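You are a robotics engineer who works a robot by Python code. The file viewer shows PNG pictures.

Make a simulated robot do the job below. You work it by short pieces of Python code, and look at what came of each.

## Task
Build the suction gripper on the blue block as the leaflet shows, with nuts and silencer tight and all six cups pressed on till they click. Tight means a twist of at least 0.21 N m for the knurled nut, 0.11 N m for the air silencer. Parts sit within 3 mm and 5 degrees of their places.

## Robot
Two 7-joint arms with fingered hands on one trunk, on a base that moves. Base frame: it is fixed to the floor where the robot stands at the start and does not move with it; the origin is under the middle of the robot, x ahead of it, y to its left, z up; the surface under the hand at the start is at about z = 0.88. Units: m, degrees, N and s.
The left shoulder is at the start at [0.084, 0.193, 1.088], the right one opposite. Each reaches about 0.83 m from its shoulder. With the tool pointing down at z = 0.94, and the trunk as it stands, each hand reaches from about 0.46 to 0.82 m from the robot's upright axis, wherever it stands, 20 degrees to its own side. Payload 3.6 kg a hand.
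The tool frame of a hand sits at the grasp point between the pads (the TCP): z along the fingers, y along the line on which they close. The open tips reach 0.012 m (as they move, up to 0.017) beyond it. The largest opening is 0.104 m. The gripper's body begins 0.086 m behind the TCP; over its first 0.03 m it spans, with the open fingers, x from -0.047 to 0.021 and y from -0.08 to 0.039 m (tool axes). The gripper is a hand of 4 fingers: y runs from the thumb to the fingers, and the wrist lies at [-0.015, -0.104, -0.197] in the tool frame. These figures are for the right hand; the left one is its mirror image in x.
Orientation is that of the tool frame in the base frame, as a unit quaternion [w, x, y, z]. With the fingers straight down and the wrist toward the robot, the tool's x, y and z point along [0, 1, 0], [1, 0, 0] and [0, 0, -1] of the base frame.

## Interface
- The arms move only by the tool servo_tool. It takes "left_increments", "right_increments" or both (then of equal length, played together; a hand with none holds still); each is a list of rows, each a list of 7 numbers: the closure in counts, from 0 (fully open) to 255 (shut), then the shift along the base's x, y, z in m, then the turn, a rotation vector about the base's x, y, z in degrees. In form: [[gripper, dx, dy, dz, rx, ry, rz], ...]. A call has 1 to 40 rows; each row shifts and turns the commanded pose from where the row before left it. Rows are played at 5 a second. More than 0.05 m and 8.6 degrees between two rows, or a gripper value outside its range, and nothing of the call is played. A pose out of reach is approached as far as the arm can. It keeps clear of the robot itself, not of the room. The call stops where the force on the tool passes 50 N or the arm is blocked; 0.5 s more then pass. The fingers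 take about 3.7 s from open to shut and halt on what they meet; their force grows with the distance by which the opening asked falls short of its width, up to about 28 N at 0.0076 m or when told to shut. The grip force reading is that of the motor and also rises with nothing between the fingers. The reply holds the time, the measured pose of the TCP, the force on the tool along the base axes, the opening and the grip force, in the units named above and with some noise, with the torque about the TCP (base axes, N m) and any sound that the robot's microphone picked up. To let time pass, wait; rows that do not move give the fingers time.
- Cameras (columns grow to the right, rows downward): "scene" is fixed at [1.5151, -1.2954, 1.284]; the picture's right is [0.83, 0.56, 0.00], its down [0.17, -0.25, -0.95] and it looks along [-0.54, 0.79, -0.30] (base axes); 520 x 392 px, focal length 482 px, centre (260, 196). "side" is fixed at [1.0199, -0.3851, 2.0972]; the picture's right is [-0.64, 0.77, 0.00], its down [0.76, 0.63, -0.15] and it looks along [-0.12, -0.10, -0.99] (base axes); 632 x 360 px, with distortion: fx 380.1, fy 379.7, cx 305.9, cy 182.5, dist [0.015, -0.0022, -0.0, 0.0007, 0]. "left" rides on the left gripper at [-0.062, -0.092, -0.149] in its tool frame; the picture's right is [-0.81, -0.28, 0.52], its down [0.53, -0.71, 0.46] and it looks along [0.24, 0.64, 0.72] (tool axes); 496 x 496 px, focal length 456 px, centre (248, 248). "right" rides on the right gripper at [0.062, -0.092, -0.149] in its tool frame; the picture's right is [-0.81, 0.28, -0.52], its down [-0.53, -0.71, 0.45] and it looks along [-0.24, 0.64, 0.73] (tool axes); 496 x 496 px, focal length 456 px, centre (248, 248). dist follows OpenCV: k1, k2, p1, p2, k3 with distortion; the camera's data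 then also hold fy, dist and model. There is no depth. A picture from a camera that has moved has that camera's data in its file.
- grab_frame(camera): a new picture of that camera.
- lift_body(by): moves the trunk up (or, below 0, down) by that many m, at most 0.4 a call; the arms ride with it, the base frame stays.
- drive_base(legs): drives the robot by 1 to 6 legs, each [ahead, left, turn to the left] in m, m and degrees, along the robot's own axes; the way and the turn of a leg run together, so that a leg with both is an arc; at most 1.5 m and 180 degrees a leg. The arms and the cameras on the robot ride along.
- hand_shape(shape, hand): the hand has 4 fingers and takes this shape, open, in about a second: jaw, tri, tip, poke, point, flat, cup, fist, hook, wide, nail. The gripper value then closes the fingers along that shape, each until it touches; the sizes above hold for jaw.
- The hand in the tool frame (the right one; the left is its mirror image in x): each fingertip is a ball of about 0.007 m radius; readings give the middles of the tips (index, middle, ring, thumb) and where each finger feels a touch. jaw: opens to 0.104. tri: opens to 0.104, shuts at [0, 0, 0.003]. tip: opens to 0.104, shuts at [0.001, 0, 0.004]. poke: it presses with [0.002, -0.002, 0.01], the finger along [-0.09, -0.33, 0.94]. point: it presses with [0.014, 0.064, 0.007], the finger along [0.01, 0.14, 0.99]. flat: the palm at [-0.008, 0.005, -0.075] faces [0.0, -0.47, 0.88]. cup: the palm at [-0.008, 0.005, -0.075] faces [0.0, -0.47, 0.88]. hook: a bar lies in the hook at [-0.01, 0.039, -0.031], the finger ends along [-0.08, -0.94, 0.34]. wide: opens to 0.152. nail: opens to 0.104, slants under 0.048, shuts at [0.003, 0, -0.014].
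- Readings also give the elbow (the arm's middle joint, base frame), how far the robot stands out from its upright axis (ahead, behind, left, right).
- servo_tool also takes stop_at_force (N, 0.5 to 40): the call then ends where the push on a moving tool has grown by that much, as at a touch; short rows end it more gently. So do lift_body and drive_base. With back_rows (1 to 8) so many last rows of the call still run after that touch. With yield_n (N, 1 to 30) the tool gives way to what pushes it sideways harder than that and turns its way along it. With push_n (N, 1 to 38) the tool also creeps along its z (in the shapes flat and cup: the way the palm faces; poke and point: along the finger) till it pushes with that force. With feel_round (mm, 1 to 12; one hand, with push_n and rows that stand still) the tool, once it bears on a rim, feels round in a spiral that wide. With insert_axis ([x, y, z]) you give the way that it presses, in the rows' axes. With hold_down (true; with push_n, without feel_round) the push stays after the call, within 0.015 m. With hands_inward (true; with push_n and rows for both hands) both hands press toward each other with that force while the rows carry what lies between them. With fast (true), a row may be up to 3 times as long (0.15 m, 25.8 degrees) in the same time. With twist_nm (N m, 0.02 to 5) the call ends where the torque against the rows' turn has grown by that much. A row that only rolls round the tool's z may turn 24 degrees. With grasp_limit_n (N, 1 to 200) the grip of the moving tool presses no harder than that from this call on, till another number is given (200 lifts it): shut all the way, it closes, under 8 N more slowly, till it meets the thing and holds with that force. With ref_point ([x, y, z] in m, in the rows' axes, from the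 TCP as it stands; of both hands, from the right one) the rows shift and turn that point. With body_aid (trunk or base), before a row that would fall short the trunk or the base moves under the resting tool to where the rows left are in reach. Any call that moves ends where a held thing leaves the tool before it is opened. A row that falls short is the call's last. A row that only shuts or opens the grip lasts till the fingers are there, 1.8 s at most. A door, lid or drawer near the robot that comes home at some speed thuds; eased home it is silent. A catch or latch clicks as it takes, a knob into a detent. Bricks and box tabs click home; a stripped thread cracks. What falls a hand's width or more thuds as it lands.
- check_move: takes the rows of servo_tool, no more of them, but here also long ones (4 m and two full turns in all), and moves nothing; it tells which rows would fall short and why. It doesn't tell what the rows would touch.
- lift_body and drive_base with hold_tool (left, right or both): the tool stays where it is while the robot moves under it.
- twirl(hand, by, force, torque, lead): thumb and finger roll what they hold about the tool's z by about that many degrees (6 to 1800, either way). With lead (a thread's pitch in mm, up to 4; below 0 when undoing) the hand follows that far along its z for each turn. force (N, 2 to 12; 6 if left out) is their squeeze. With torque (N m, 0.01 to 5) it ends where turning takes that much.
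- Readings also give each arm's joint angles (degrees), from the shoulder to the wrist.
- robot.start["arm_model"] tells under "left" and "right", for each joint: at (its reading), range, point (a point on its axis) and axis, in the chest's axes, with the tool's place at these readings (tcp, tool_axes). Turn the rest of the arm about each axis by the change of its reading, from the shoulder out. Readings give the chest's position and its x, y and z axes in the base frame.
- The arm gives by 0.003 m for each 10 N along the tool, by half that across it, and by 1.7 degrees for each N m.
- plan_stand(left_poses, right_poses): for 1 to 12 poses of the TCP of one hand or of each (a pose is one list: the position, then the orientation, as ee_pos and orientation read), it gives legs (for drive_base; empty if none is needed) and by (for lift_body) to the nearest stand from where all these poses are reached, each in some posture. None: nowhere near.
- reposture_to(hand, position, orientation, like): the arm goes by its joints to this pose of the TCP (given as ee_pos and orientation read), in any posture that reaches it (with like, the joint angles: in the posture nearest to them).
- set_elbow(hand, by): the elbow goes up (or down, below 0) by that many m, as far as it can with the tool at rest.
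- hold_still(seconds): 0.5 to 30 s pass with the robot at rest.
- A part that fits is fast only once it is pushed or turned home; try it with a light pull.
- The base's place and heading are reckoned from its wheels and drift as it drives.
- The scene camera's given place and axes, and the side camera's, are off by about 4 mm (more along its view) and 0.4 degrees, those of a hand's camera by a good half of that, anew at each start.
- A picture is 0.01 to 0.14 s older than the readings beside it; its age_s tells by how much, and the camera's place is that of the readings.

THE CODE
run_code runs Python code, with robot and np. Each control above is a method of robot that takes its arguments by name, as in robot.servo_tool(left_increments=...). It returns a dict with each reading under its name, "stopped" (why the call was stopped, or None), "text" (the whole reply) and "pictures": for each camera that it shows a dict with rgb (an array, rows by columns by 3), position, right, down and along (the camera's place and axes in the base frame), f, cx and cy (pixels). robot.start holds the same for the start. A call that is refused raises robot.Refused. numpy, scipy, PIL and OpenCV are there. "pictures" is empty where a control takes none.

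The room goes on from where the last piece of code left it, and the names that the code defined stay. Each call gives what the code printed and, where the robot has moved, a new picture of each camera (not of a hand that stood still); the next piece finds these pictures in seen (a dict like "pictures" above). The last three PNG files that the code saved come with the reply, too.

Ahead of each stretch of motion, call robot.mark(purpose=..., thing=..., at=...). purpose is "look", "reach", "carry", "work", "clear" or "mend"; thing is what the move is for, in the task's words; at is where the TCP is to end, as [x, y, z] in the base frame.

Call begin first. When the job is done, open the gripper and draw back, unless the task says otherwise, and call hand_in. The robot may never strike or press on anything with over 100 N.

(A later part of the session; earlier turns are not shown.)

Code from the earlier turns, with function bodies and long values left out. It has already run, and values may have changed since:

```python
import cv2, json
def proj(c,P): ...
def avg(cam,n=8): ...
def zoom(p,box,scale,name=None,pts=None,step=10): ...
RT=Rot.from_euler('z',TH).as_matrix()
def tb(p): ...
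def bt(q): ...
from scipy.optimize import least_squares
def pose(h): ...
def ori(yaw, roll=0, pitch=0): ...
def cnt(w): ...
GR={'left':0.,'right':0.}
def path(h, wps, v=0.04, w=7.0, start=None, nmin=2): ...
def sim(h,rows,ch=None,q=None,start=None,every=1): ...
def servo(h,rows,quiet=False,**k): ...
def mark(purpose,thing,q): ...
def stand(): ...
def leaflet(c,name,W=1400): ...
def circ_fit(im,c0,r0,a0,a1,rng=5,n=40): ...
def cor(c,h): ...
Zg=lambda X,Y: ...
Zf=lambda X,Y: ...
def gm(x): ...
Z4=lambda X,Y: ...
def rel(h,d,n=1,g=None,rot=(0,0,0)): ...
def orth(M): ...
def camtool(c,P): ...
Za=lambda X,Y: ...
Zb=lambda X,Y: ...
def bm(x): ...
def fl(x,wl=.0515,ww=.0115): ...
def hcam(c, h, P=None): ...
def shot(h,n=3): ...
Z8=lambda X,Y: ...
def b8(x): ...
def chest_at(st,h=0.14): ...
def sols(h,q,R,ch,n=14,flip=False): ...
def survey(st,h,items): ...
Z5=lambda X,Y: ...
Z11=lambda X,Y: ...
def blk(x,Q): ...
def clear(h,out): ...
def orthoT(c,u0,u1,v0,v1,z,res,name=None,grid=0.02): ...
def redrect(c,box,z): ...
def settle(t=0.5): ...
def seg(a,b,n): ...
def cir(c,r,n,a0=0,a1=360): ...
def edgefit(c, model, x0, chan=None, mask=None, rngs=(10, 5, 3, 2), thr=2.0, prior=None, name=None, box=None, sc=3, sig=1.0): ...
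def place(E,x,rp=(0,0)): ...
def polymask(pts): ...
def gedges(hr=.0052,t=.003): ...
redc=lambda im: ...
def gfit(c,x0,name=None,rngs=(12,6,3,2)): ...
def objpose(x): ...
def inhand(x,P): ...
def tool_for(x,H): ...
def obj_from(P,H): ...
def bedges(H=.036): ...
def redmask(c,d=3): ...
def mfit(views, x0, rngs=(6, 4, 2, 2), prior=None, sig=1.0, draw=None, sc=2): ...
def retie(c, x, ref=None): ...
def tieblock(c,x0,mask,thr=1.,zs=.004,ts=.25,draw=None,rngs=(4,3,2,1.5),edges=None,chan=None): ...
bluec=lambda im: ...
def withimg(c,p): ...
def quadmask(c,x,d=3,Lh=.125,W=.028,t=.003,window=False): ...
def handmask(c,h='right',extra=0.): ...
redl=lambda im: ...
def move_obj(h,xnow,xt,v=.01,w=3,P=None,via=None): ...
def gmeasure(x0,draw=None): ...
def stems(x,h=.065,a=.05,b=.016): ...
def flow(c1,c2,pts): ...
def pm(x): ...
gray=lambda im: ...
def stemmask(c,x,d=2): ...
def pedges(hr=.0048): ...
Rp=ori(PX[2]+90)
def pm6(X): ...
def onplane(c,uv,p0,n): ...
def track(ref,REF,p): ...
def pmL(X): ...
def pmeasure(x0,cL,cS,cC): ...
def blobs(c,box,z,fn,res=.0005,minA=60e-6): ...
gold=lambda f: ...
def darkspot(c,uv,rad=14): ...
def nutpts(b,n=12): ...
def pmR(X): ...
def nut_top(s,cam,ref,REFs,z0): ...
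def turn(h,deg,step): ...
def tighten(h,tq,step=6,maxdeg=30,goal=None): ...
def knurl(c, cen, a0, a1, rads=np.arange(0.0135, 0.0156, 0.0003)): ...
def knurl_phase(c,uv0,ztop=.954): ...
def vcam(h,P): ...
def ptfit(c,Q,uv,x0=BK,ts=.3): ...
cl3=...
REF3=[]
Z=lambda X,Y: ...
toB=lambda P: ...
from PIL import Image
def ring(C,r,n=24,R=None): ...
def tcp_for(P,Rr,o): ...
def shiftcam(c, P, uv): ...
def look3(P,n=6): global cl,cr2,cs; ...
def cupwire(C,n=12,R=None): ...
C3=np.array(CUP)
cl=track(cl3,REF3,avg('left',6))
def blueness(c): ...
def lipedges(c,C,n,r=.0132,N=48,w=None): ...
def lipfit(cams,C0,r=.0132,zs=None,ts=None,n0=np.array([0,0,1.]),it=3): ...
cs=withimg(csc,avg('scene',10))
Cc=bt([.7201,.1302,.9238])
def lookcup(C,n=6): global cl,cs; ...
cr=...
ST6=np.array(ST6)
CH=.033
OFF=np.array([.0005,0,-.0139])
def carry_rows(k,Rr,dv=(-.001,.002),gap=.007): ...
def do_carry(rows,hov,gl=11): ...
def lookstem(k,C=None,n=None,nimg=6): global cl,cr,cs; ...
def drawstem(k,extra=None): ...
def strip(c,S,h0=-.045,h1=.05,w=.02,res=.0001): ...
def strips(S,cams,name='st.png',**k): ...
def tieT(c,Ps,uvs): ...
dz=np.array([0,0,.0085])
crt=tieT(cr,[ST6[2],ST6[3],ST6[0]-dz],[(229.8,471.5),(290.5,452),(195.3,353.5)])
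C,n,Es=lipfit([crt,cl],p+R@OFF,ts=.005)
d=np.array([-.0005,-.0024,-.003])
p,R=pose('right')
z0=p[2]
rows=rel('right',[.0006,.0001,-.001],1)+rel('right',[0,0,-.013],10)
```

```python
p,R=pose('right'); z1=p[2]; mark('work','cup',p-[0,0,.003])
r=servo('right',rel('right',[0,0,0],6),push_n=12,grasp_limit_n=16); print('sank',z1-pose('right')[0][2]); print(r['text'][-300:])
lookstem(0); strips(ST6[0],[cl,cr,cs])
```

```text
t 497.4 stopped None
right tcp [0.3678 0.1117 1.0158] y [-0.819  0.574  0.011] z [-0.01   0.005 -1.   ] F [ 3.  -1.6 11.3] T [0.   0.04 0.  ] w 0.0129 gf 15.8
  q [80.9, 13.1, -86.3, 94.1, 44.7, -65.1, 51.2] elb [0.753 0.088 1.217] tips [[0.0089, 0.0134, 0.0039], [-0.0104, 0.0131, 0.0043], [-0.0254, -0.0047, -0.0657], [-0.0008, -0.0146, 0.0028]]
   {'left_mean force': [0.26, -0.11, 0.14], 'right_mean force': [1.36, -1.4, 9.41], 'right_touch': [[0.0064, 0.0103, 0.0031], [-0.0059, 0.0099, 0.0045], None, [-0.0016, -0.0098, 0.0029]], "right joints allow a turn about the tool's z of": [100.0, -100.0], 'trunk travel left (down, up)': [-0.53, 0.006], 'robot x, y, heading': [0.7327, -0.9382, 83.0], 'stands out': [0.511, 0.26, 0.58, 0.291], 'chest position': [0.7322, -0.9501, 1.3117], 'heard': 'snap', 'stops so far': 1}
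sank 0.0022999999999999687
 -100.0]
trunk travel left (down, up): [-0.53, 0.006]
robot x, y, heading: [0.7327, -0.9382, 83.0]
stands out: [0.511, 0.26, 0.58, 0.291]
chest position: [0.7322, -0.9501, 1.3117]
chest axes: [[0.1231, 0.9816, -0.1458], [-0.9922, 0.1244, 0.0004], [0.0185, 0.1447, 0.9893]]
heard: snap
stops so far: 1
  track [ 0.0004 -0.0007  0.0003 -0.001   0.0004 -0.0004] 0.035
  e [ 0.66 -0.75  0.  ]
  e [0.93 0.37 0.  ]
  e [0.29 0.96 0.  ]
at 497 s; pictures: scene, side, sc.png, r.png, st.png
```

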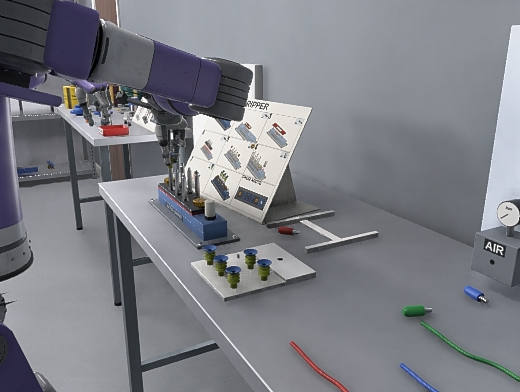

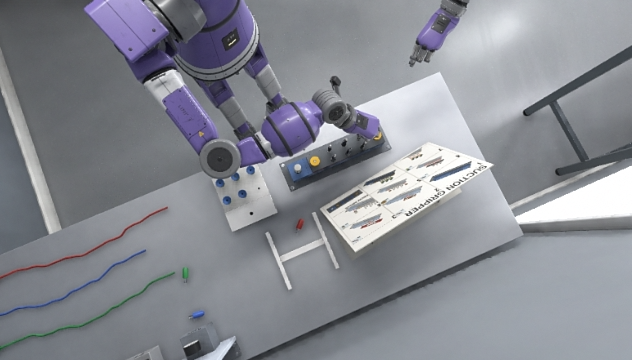

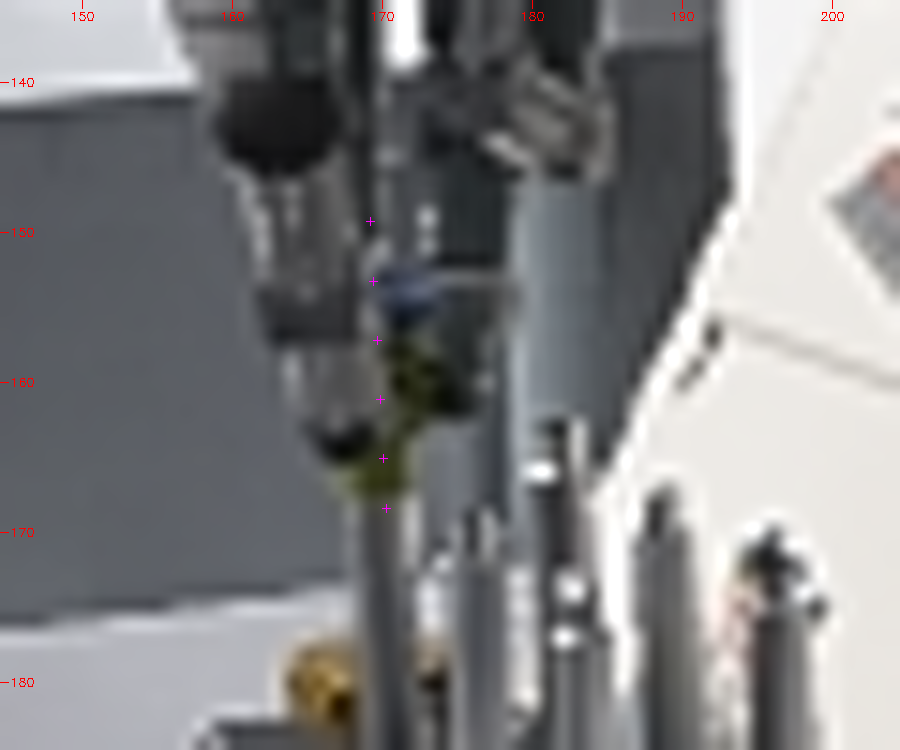

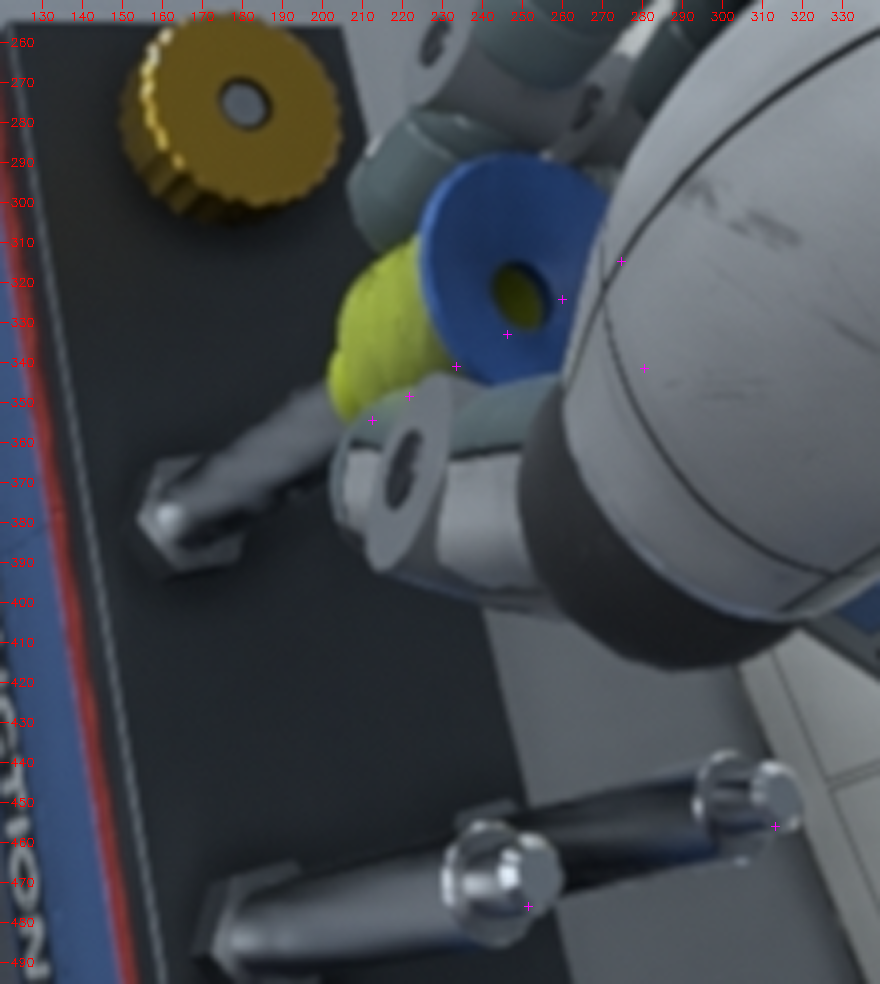

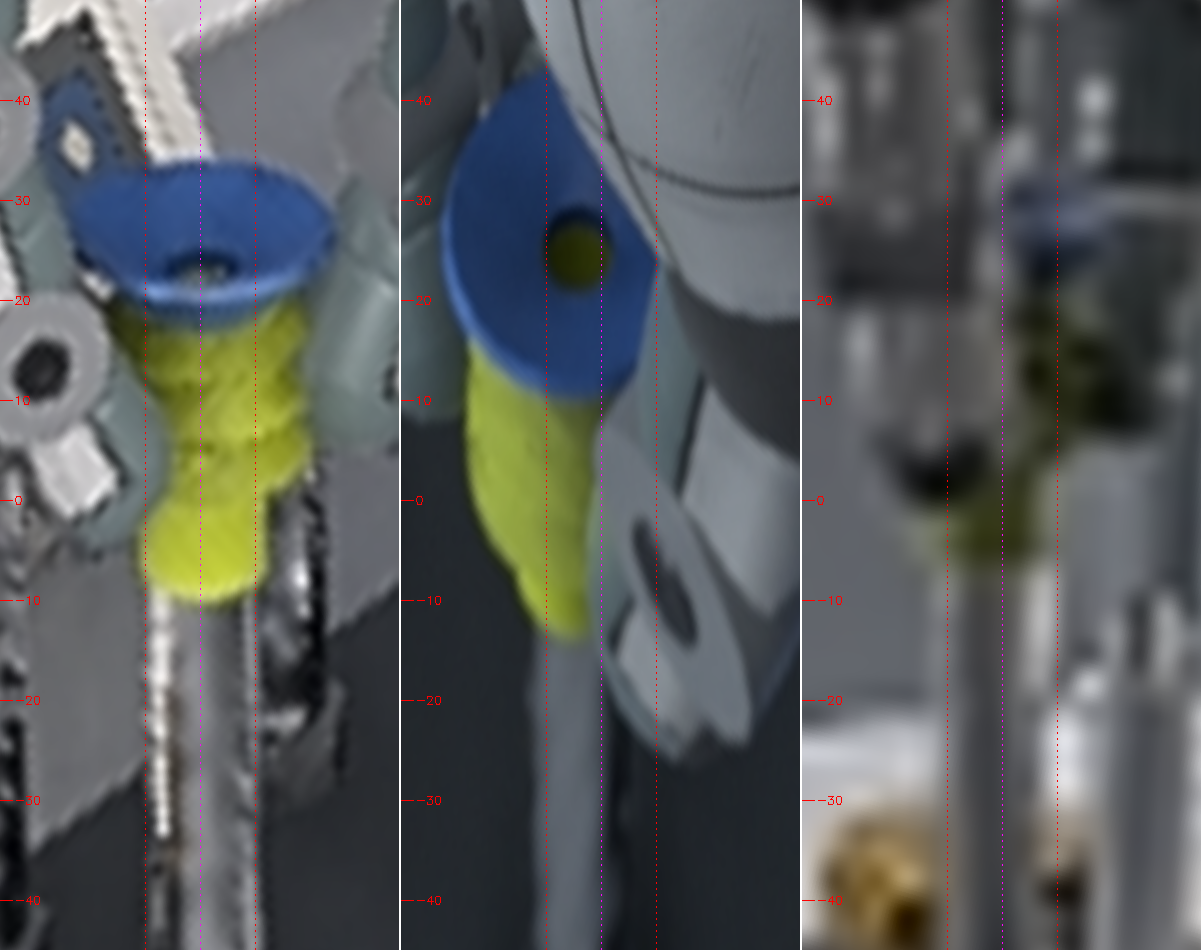

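```python
def pullcheck(first=.0042):
    p,R=pose('right'); mark('work','cup',p+[0,0,.002]); tot=first
    r=servo('right',rel('right',[0,0,first],3)+rel('right',[0,0,0],2),quiet=True)
    while True:
        F=r['right_mean force'][2]; print('  up',round(tot,4),'F',F,r['right_force'],'z',r['right_ee_pos'][2],r.get('heard'))
        if F<-1.8 or tot>.0095: break
        s=float(np.clip((F+3)*.00033,.0007,.002)); r=servo('right',rel('right',[0,0,s],1)+rel('right',[0,0,0],2),quiet=True); tot+=s
    return F<-1.8
ok=pullcheck(); print(ok)
lookstem(0); strips(ST6[0],[cl,cr,cs])
```

```text
up 0.0042 F 4.48 [0.2, 0.0, 3.9] z 1.0167 None
  up 0.0062 F 1.2 [2.1, -2.1, 0.3] z 1.0171 None
  up 0.0076 F -0.4 [0.2, -1.3, -0.9] z 1.0172 None
  up 0.0084 F -2.72 [0.1, -0.3, -2.7] z 1.0173 None
True
  track [ 0.0001  0.0001  0.0004 -0.0003 -0.0001 -0.0002] 0.037
  e [ 0.66 -0.75  0.  ]
  e [0.92 0.39 0.  ]
  e [0.29 0.96 0.  ]
at 501 s; pictures: scene, side, sc.png, r.png, st.png
```

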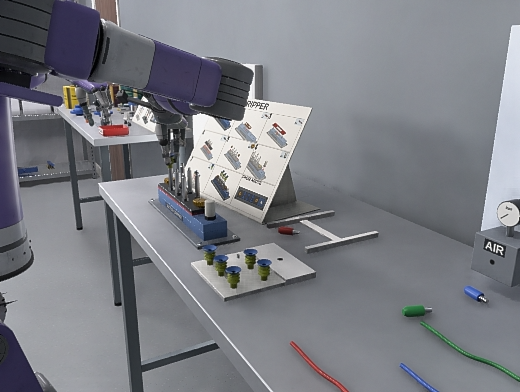

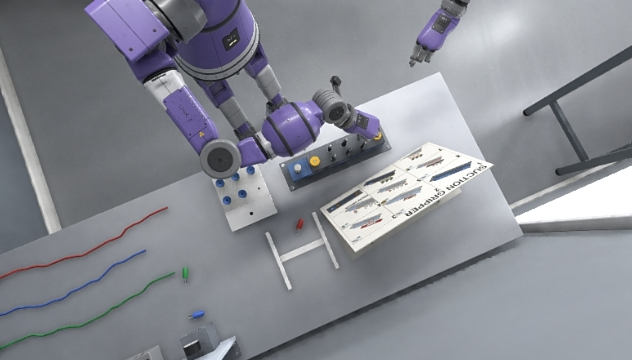

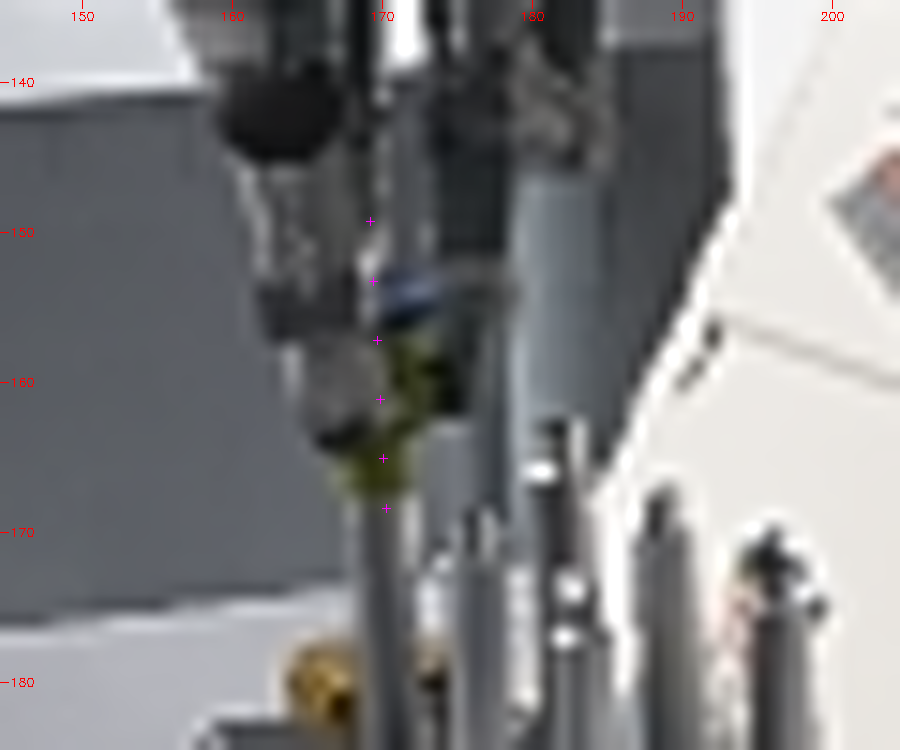

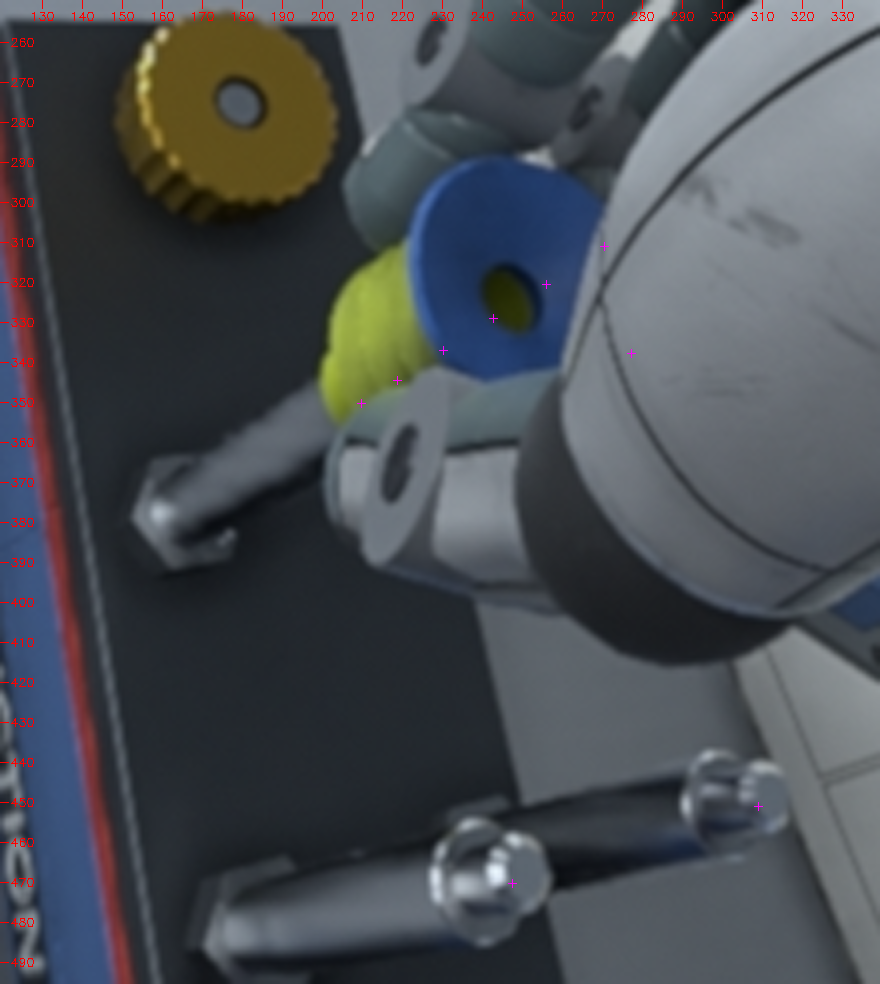

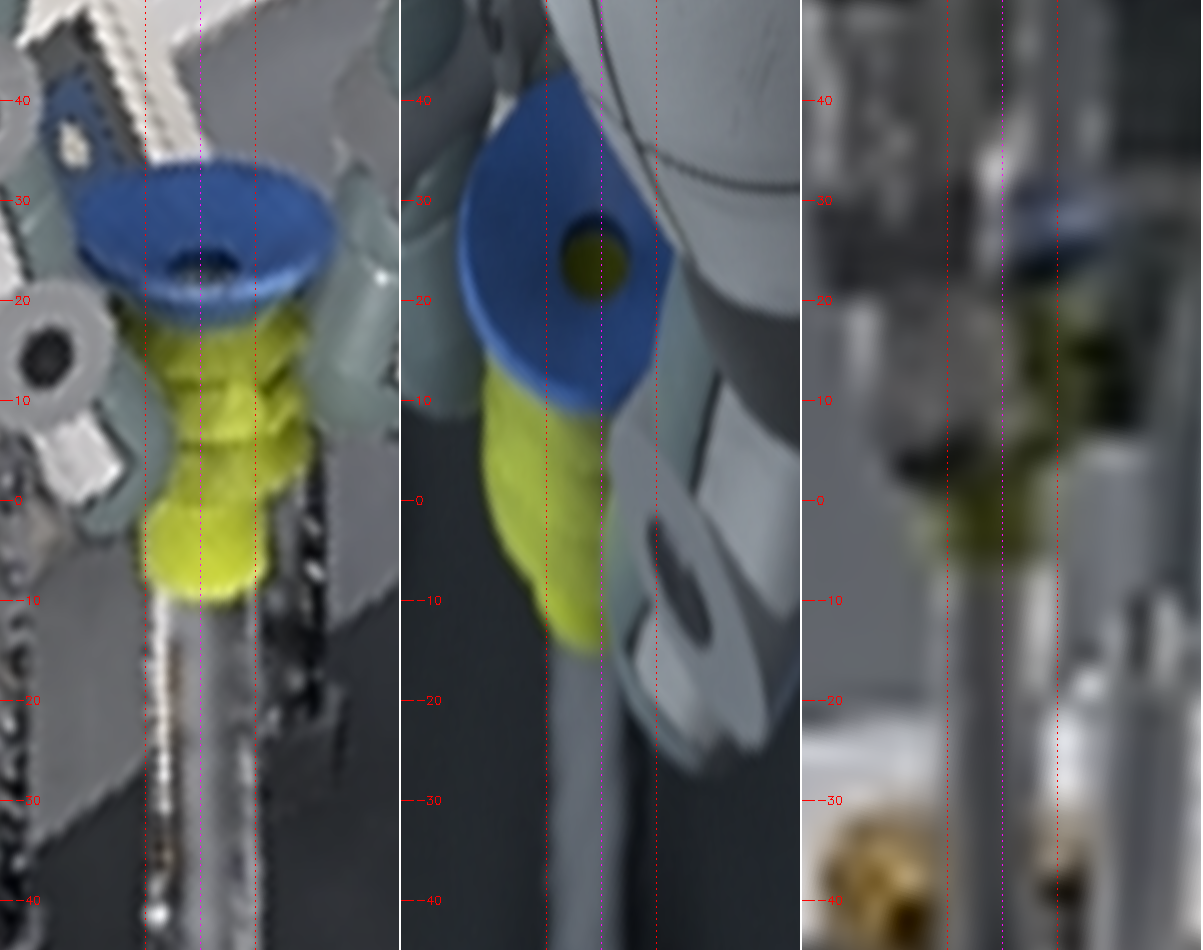

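```python
def back_rows(i,Rr):
    p,R=pose('right'); b=tb(p); c=tb(C3[i]); tg=bt([c[0]+.001,c[1],.942])
    wps=[(p+[0,0,.022],R),(bt([b[0]+.015,b[1],1.056]),R),(bt([max(.54,b[0]+.09),.128,1.04]),None),(bt([.65,(.125+c[1])/2+.008,1.0]),ori((145+yawof(Rr))/2)),(bt([c[0]-.018,c[1]+.004,.958]),Rr),(tg,Rr)]
    g0=GR['right']; GR['right']=cnt(.036); rows=path('right',wps,v=.03); GR['right']=g0
    return rows,tg
def yawof(R): M=RT.T@R; return np.degrees(np.arctan2(M[1,1],M[0,1]))
for i,yw in ((0,145),(0,130),(4,130),(1,130),(1,115),(5,120),(5,105),(2,120),(2,105)):
    rows,tg=back_rows(i,ori(yw)); rows+=rel('right',[0,0,-.032],2,g=cnt(.036))
    o=sim('right',rows,every=0); print(i,yw,o[-1][2].round(0),'q4max',max(a[2][3] for a in o).round(0),robot.check_move(right_increments=rows)['text'].split('\n')[0][:200])
rows,tg=back_rows(0,ori(135)); o=sim('right',rows,every=1)
```

```text
0 145 [ 58.  77. -93. 131.  25. -35.  46.] q4max 136.0 every row is in reach
0 130 [ 55.  74. -92. 134.  12. -48.  68.] q4max 140.0 every row is in reach
4 130 [ 59.  80. -91. 124.  26. -33.  54.] q4max 130.0 every row is in reach
1 130 [ 55.  84. -94. 134.  11. -38.  67.] q4max 140.0 every row is in reach
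1 115 [ 52.  81. -93. 137.   4. -53.  84.] q4max 143.0 every row is in reach
5 120 [ 58.  87. -93. 124.  19. -32.  67.] q4max 132.0 every row is in reach
5 105 [ 56.  84. -91. 128.  13. -47.  85.] q4max 135.0 every row is in reach
2 120 [ 55.  91. -98. 134.   3. -36.  79.] q4max 142.0 every row is in reach
2 105 [ 52.  88. -96. 137.   0. -52.  94.] q4max 144.0 right hand would fall short: row 16 (row 16: joint 4 at its end (1 is at the shoulder); short by 0.02 m and 2.0 degrees; another posture of the arm reaches the last pose; with body_aid the robot looks
0 tcp [0.37  0.112 1.029] elb [0.754 0.089 1.223] wr [0.465 0.064 1.225] [ 82.  13. -85.  95.  46. -67.  51.] 0.0002
1 tcp [0.376 0.112 1.051] elb [0.759 0.093 1.234] wr [0.472 0.064 1.248] [ 84.  15. -84.  98.  49. -69.  51.] 0.0
2 tcp [0.401 0.113 1.056] elb [0.783 0.097 1.236] wr [0.496 0.065 1.252] [ 84.  19. -84. 103.  49. -70.  51.] 0.0
3 tcp [0.428 0.116 1.054] elb [0.811 0.098 1.235] wr [0.523 0.068 1.251] [ 84.  24. -83. 107.  49. -69.  51.] 0.0
4 tcp [0.458 0.12  1.051] elb [0.841 0.096 1.235] wr [0.553 0.072 1.248] [ 83.  30. -83. 112.  50. -68.  50.] 0.0
5 tcp [0.489 0.124 1.048] elb [0.873 0.092 1.235] wr [0.584 0.076 1.244] [ 82.  36. -83. 116.  50. -67.  49.] 0.0
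6 tcp [0.52  0.127 1.043] elb [0.904 0.084 1.236] wr [0.615 0.079 1.24 ] [ 81.  41. -83. 119.  50. -65.  47.] 0.0
7 tcp [0.549 0.128 1.038] elb [0.933 0.074 1.237] wr [0.643 0.079 1.235] [ 80.  47. -83. 122.  50. -63.  46.] 0.0
8 tcp [0.577 0.125 1.031] elb [0.959 0.061 1.238] wr [0.67  0.074 1.228] [ 79.  52. -84. 126.  49. -62.  46.] 0.0
9 tcp [0.605 0.119 1.021] elb [0.985 0.046 1.239] wr [0.697 0.067 1.218] [ 77.  57. -84. 129.  47. -60.  47.] 0.0
10 tcp [0.631 0.112 1.009] elb [1.008 0.028 1.24 ] wr [0.722 0.057 1.207] [ 74.  63. -85. 132.  44. -58.  48.] 0.0
11 tcp [0.655 0.103 0.997] elb [1.028 0.011 1.242] wr [0.745 0.047 1.194] [ 71.  67. -86. 135.  41. -55.  49.] 0.0
12 tcp [0.676 0.09  0.981] elb [ 1.044 -0.005  1.243] wr [0.764 0.031 1.179] [ 68.  71. -87. 137.  35. -54.  52.] 0.0
13 tcp [0.697 0.077 0.964] elb [ 1.057 -0.021  1.244] wr [0.782 0.014 1.161] [ 63.  74. -89. 139.  28. -52.  56.] 0.0
14 tcp [0.714 0.071 0.949] elb [ 1.067 -0.034  1.247] wr [0.799 0.008 1.146] [ 60.  77. -90. 138.  23. -48.  58.] 0.0
15 tcp [0.722 0.07  0.942] elb [ 1.071 -0.039  1.249] wr [0.807 0.007 1.139] [ 59.  78. -91. 138.  22. -46.  58.] 0.0
at 501 s; pictures: scene, side
```

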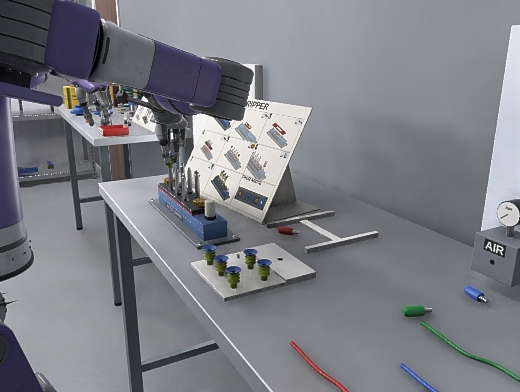

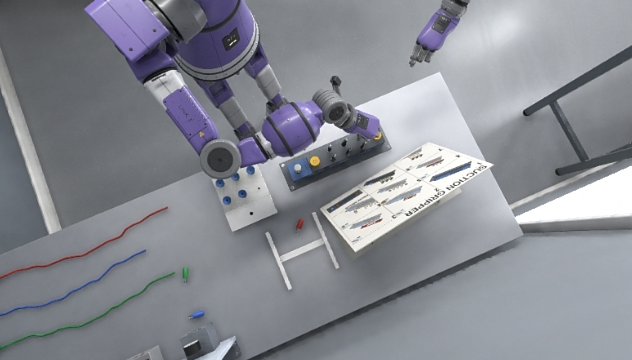

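```python
def back_rows(i,Rr):
    p,R=pose('right'); b=tb(p); c=tb(C3[i]); tg=bt([c[0]+.001,c[1],.942]); y0=yawof(R)
    g0=GR['right']; GR['right']=cnt(.036)
    rows=rel('right',[0,0,.008],1)+rel('right',[0,0,.015],1)
    wps=[(bt([b[0]+.012,b[1],1.056]),R),(bt([max(.54,b[0]+.09),.128,1.042]),None),(bt([.65,(.125+c[1])/2+.008,1.0]),ori((y0+yawof(Rr))/2)),(bt([c[0]-.018,c[1]+.004,.958]),Rr),(tg,Rr)]
    rows+=path('right',wps,v=.03,start=(p+[0,0,.023],R)); GR['right']=g0
    return rows,tg
def go_next(i,yw):
    global Rp,cr,Cc
    Rp=ori(yw); rows,tg=back_rows(i,Rp); t=robot.check_move(right_increments=rows)['text']
    if not t.startswith('every row'): print(t); return False
    p,R=pose('right'); mark('clear','cup',p+[0,0,.03])
    r=servo('right',rel('right',[0,0,-.001],1,g=cnt(.036)),quiet=True); print(r['right_width'],r['right_force'],r.get('heard'))
    if r['right_width']<.033: return False
    mark('reach','cup',tg-[0,0,.031]); r=servo('right',rows)
    cr=shot('right',3); c0=C3[i].copy(); c0[2]=.9237
    Cc,n,Es=lipfit([cr],c0,ts=.002,zs=.0001); zoom(cr,(0,200,330,496),3,'r.png',pts=np.r_[proj(cr,ring(Cc,.0132,12))],step=20)
    return not r['stopped']
def lookblock(n=6):
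    global cl
    cl=track(cl3,REF3,avg('left',n)); zoom(cl,(190,50,330,210),6,'l.png',pts=proj(cl,ST6+[0,0,.0275]))
go_next(0,145); lookblock()
```

```text
0.033 [0.0, 0.2, -0.1] None
t 506.0 stopped None
right tcp [0.7228 0.0702 0.942 ] y [-0.821  0.571  0.   ] z [-0.002 -0.001 -1.   ] F [-0.4  0.7 -0.3] T [0. 0. 0.] w 0.033 gf 0.1
  q [60.3, 79.7, -90.0, 135.0, 31.6, -38.1, 42.0] elb [ 1.074 -0.042  1.258] tips [[0.0091, 0.0253, 0.0037], [-0.0089, 0.0245, 0.0055], [-0.0245, -0.0066, -0.0558], [-0.001, -0.0263, 0.0028]]
   {"right joints allow a turn about the tool's z of": [120.0, -240.0], 'trunk travel left (down, up)': [-0.53, 0.006], 'robot x, y, heading': [0.7326, -0.9382, 83.0], 'stands out': [0.459, 0.26, 0.58, 0.559], 'chest position': [0.7314, -0.9493, 1.3104], 'stops so far': 1}
  lip [0.7206 0.07   0.9237] tilt [-0.  0.] n [48] res [np.float64(0.23)]
  track [ 0.     -0.0001 -0.0002 -0.0003 -0.0007 -0.0004] 0.043
at 506 s; pictures: scene, right, side, r.png, l.png
```

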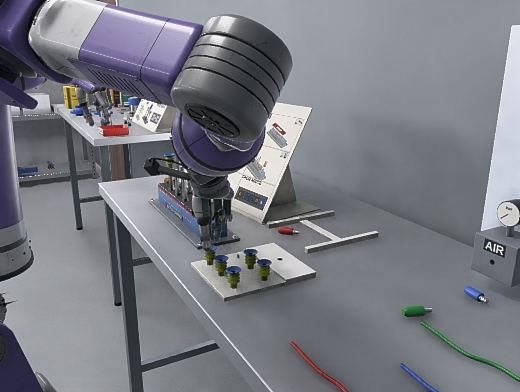

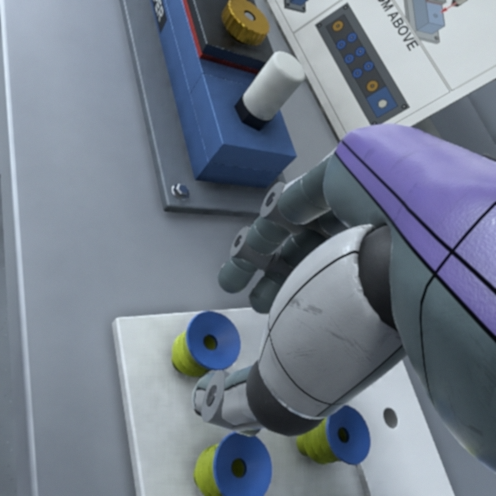

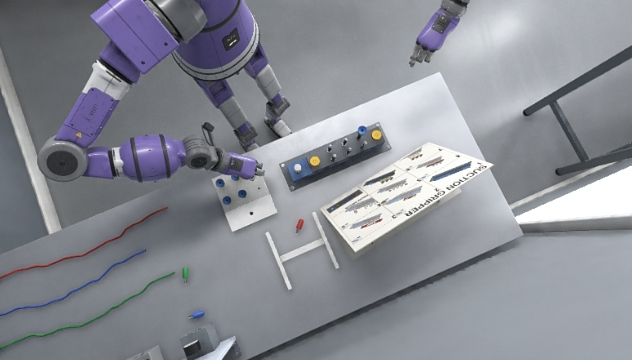

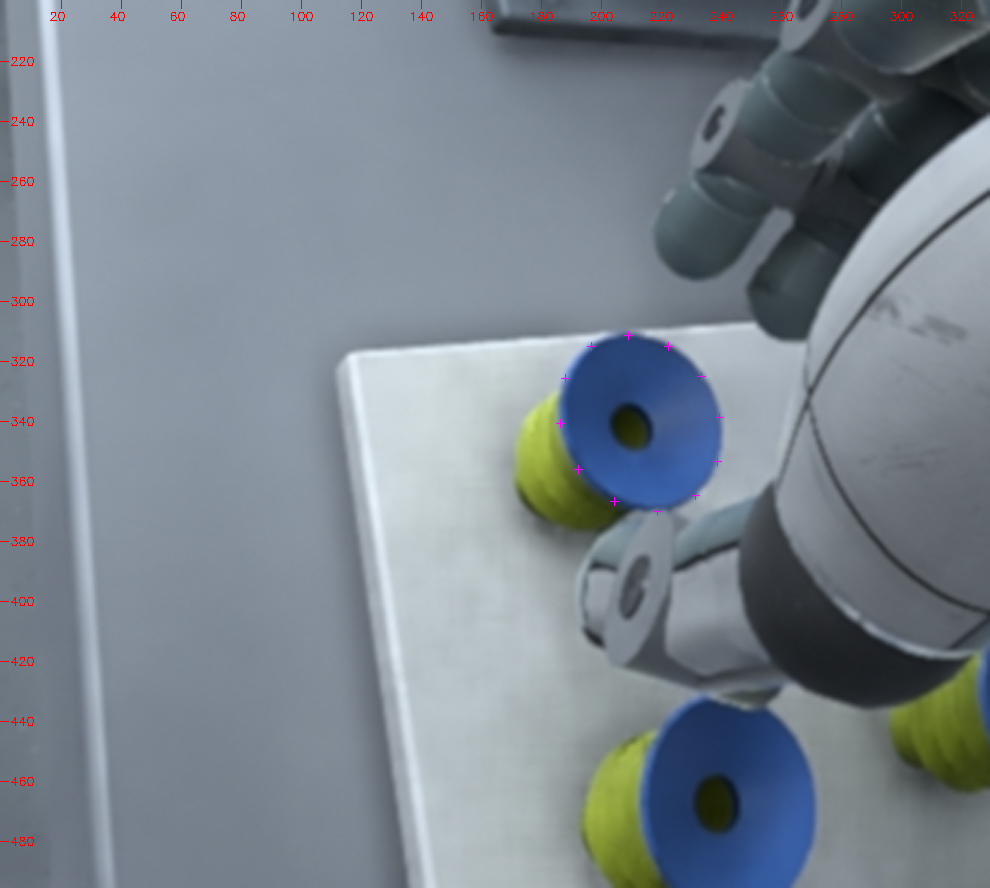

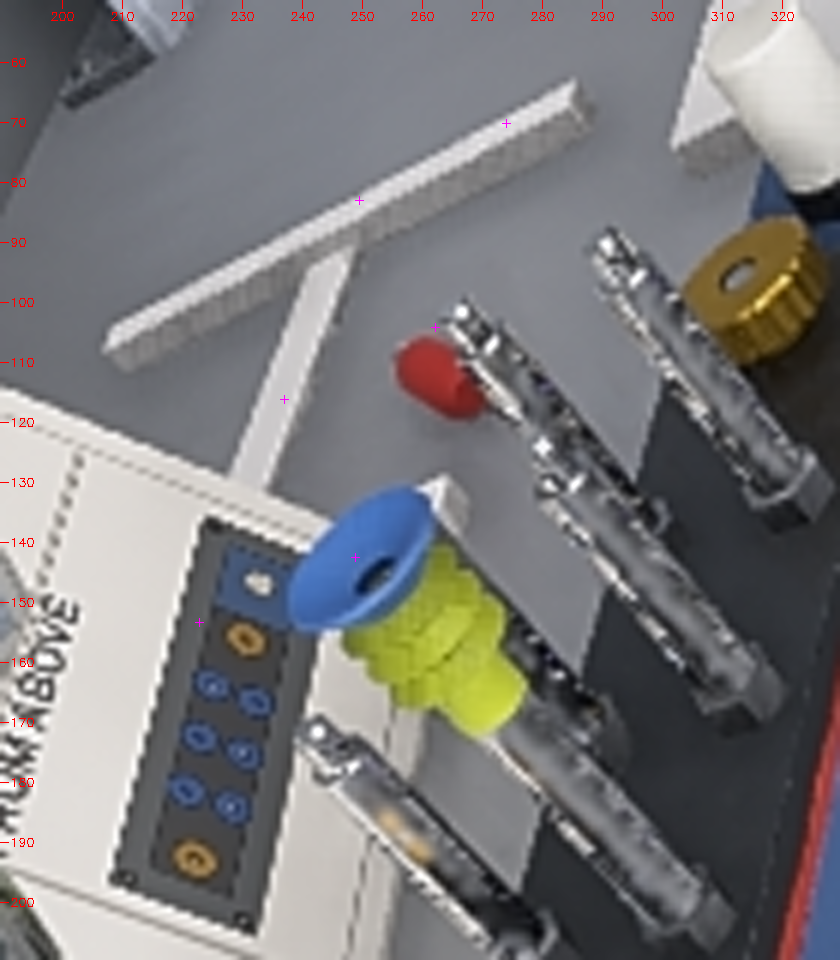

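```python
AX=np.array([.0005,-.0002,0]); GD=.0135
def grab():
    global cr,Cc
    p,R=pose('right'); tg=Cc-Rp@AX-[0,0,GD]; mark('reach','cup',tg)
    r=servo('right',path('right',[(tg+[0,0,.022],Rp),(tg+[0,0,.001],Rp)],v=.012),quiet=True)
    cr=shot('right',3); C,n,Es=lipfit([cr],Cc,ts=.002,zs=.00005); p,R=pose('right'); o=R.T@(C-p); d=(R@(o-AX))@RT; d[2]=0; print('in tool',o,'d',d,r['stopped'])
    if np.linalg.norm(d)>.003 or r['stopped']: zoom(cr,(150,250,310,410),5,'r.png'); return False
    r=servo('right',rel('right',d*.6,1,g=cnt(.028))+rel('right',[0,0,0],2,g=255),grasp_limit_n=7)
    cr=shot('right',3); zoom(cr,(150,250,310,410),5,'r.png',pts=[(247.5,323),(201,345)])
    t=r.get('right_touch'); return bool(t and t[0] and t[1] and t[3]) and .012<r['right_width']<.018
ok=grab(); print(ok)
def carry_rows(k,Rr,dv=(-.0015,.0003),gap=.007,zc=1.04):
    p,R=pose('right'); b=tb(p); hov=ST6[k]+RT@np.array([dv[0],dv[1],0])+[0,0,gap+CH]-Rr@OFF; hb=tb(hov); ym=ori((yawof(R)+yawof(Rr))/2)
    rows=rel('right',[0,0,.004],1)+rel('right',[0,0,.009],1)
    wps=[(p+[0,0,.028],R),(bt([b[0]-.02,b[1]+.008,.96]),R),(bt([.64,(.125+b[1])/2+.012,1.008]),ym),(bt([.545,hb[1]+.002,zc-.003]),Rr),(bt([hb[0]+.02,hb[1],zc]),Rr),(hov,Rr)]
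    return rows+path('right',wps,v=.03,start=(p+[0,0,.013],R)),hov
rows,hov=carry_rows(2,ori(130)); o=sim('right',rows,every=2); print(robot.check_move(right_increments=rows)['text'])
```

```text
lip [0.7212 0.0697 0.9237] tilt [ 0. -0.] n [34] res [np.float64(0.32)]
in tool [ 0.0006 -0.0012 -0.013 ] d [ 0.0008 -0.0006  0.    ] None
t 509.3 stopped None
right tcp [0.7202 0.0712 0.9109] y [-0.814  0.581  0.   ] z [ 0.  0. -1.] F [ 0.3 -0.5  0.3] T [ 0.04 -0.03  0.03] w 0.0164 gf 5.8
  q [55.9, 76.3, -90.4, 130.9, 24.6, -36.3, 46.1] elb [ 1.065 -0.038  1.238] tips [[0.0087, 0.0155, 0.004], [-0.0074, 0.0151, 0.0043], [-0.0242, -0.0073, -0.0623], [-0.0007, -0.0152, 0.004]]
   {'left_mean force': [0.03, -0.12, -0.04], 'right_mean force': [0.03, 0.05, 0.1], 'right_touch': [[0.0068, 0.0105, 0.0038], [-0.0057, 0.0102, 0.0041], None, [-0.0007, -0.0096, 0.0021]], "right joints allow a turn about the tool's z of": [120.0, -10.0], 'trunk travel left (down, up)': [-0.53, 0.006], 'robot x, y, heading': [0.7326, -0.9382, 83.0], 'stands out': [0.459, 0.26, 0.58, 0.554], 'chest position': [0.7314, -0.9492, 1.3104], 'stops so far': 1}
True
0 tcp [0.72  0.071 0.915] elb [ 1.067 -0.037  1.24 ] wr [0.814 0.023 1.112] [ 57.  77. -90. 131.  26. -37.  46.] 0.0001
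2 tcp [0.72  0.071 0.935] elb [ 1.071 -0.04   1.25 ] wr [0.814 0.023 1.132] [ 59.  78. -90. 134.  30. -38.  43.] 0.0
4 tcp [0.688 0.086 0.971] elb [ 1.055 -0.018  1.246] wr [0.781 0.035 1.169] [ 65.  74. -86. 136.  37. -47.  44.] 0.0
6 tcp [0.646 0.109 1.005] elb [1.02  0.017 1.236] wr [0.734 0.05  1.202] [ 70.  65. -82. 134.  42. -59.  50.] 0.0
8 tcp [0.594 0.113 1.027] elb [0.967 0.053 1.224] wr [0.677 0.048 1.224] [ 74.  53. -80. 132.  41. -70.  58.] 0.0
10 tcp [0.537 0.114 1.037] elb [0.903 0.078 1.214] wr [0.616 0.044 1.235] [ 76.  41. -80. 126.  40. -79.  64.] 0.0
12 tcp [0.479 0.113 1.04 ] elb [0.842 0.089 1.209] wr [0.557 0.043 1.237] [ 78.  29. -81. 117.  40. -81.  65.] 0.0
14 tcp [0.429 0.112 1.036] elb [0.792 0.089 1.207] wr [0.508 0.042 1.233] [ 78.  20. -81. 108.  39. -81.  66.] 0.0
15 tcp [0.42  0.112 1.029] elb [0.784 0.087 1.204] wr [0.499 0.042 1.226] [ 78.  19. -82. 106.  38. -80.  66.] 0.0002
every row is in reach
right fingertips at the last pose, as now bent (base frame): [[0.706, -0.48, 1.025], [0.723, -0.476, 1.025], [0.744, -0.493, 1.092], [0.722, -0.508, 1.026]]
at 509 s; pictures: scene, right, side, r.png
```

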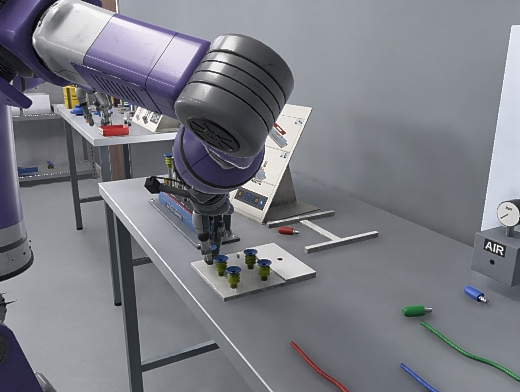

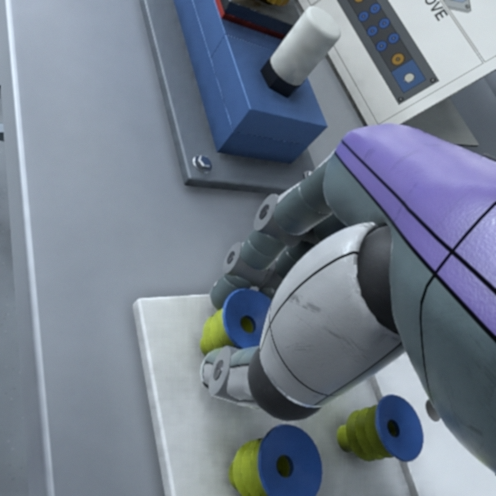

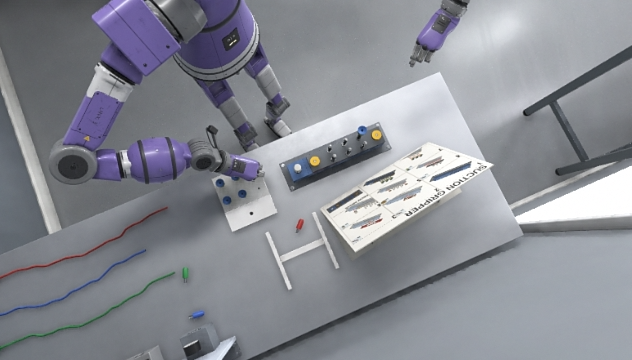

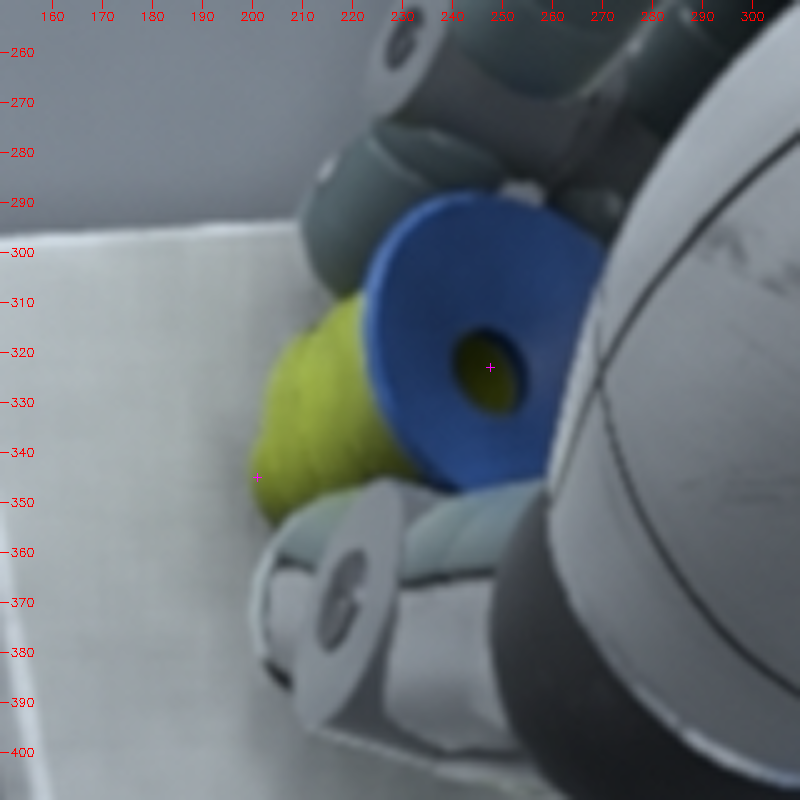

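```python
K=2; rows,hov=carry_rows(K,ori(130),gap=.006)
if do_carry(rows,hov):
    lookstem(K); strips(ST6[K],[cl,cr,cs]); lookblock(3)
```

```text
[-0.4, 0.0, -0.9] 0.0165 None
t 513.4 stopped None
right tcp [0.4205 0.113  1.0277] y [-0.647  0.763 -0.005] z [ 0.007 -0.    -1.   ] F [ 0.1 -0.5  0.1] T [-0.01 -0.03  0.02] w 0.0154 gf 10.8
  q [78.9, 18.5, -83.2, 105.5, 39.0, -79.6, 66.0] elb [0.785 0.091 1.21 ] tips [[0.0081, 0.0139, 0.004], [-0.0095, 0.0139, 0.0038], [-0.0256, -0.0043, -0.0646], [0.0002, -0.0144, 0.0013]]
   {'right_touch': [[0.0056, 0.0094, 0.0042], [-0.006, 0.0105, 0.0041], None, [-0.0007, -0.0093, 0.0029]], "right joints allow a turn about the tool's z of": [130.0, -150.0], 'trunk travel left (down, up)': [-0.53, 0.006], 'robot x, y, heading': [0.7326, -0.9382, 83.0], 'stands out': [0.498, 0.26, 0.58, 0.32], 'chest position': [0.7311, -0.9497, 1.3109], 'stops so far': 1}
  track [-0.      0.0001 -0.0003 -0.0003  0.0001 -0.0004] 0.036
  e [ 0.6 -0.8  0. ]
  e [0.99 0.13 0.  ]
  e [0.31 0.95 0.  ]
  track [-0.      0.0001 -0.0003 -0.0003  0.0001 -0.0004] 0.033
at 513 s; pictures: scene, right, side, r.png, st.png, l.png
```

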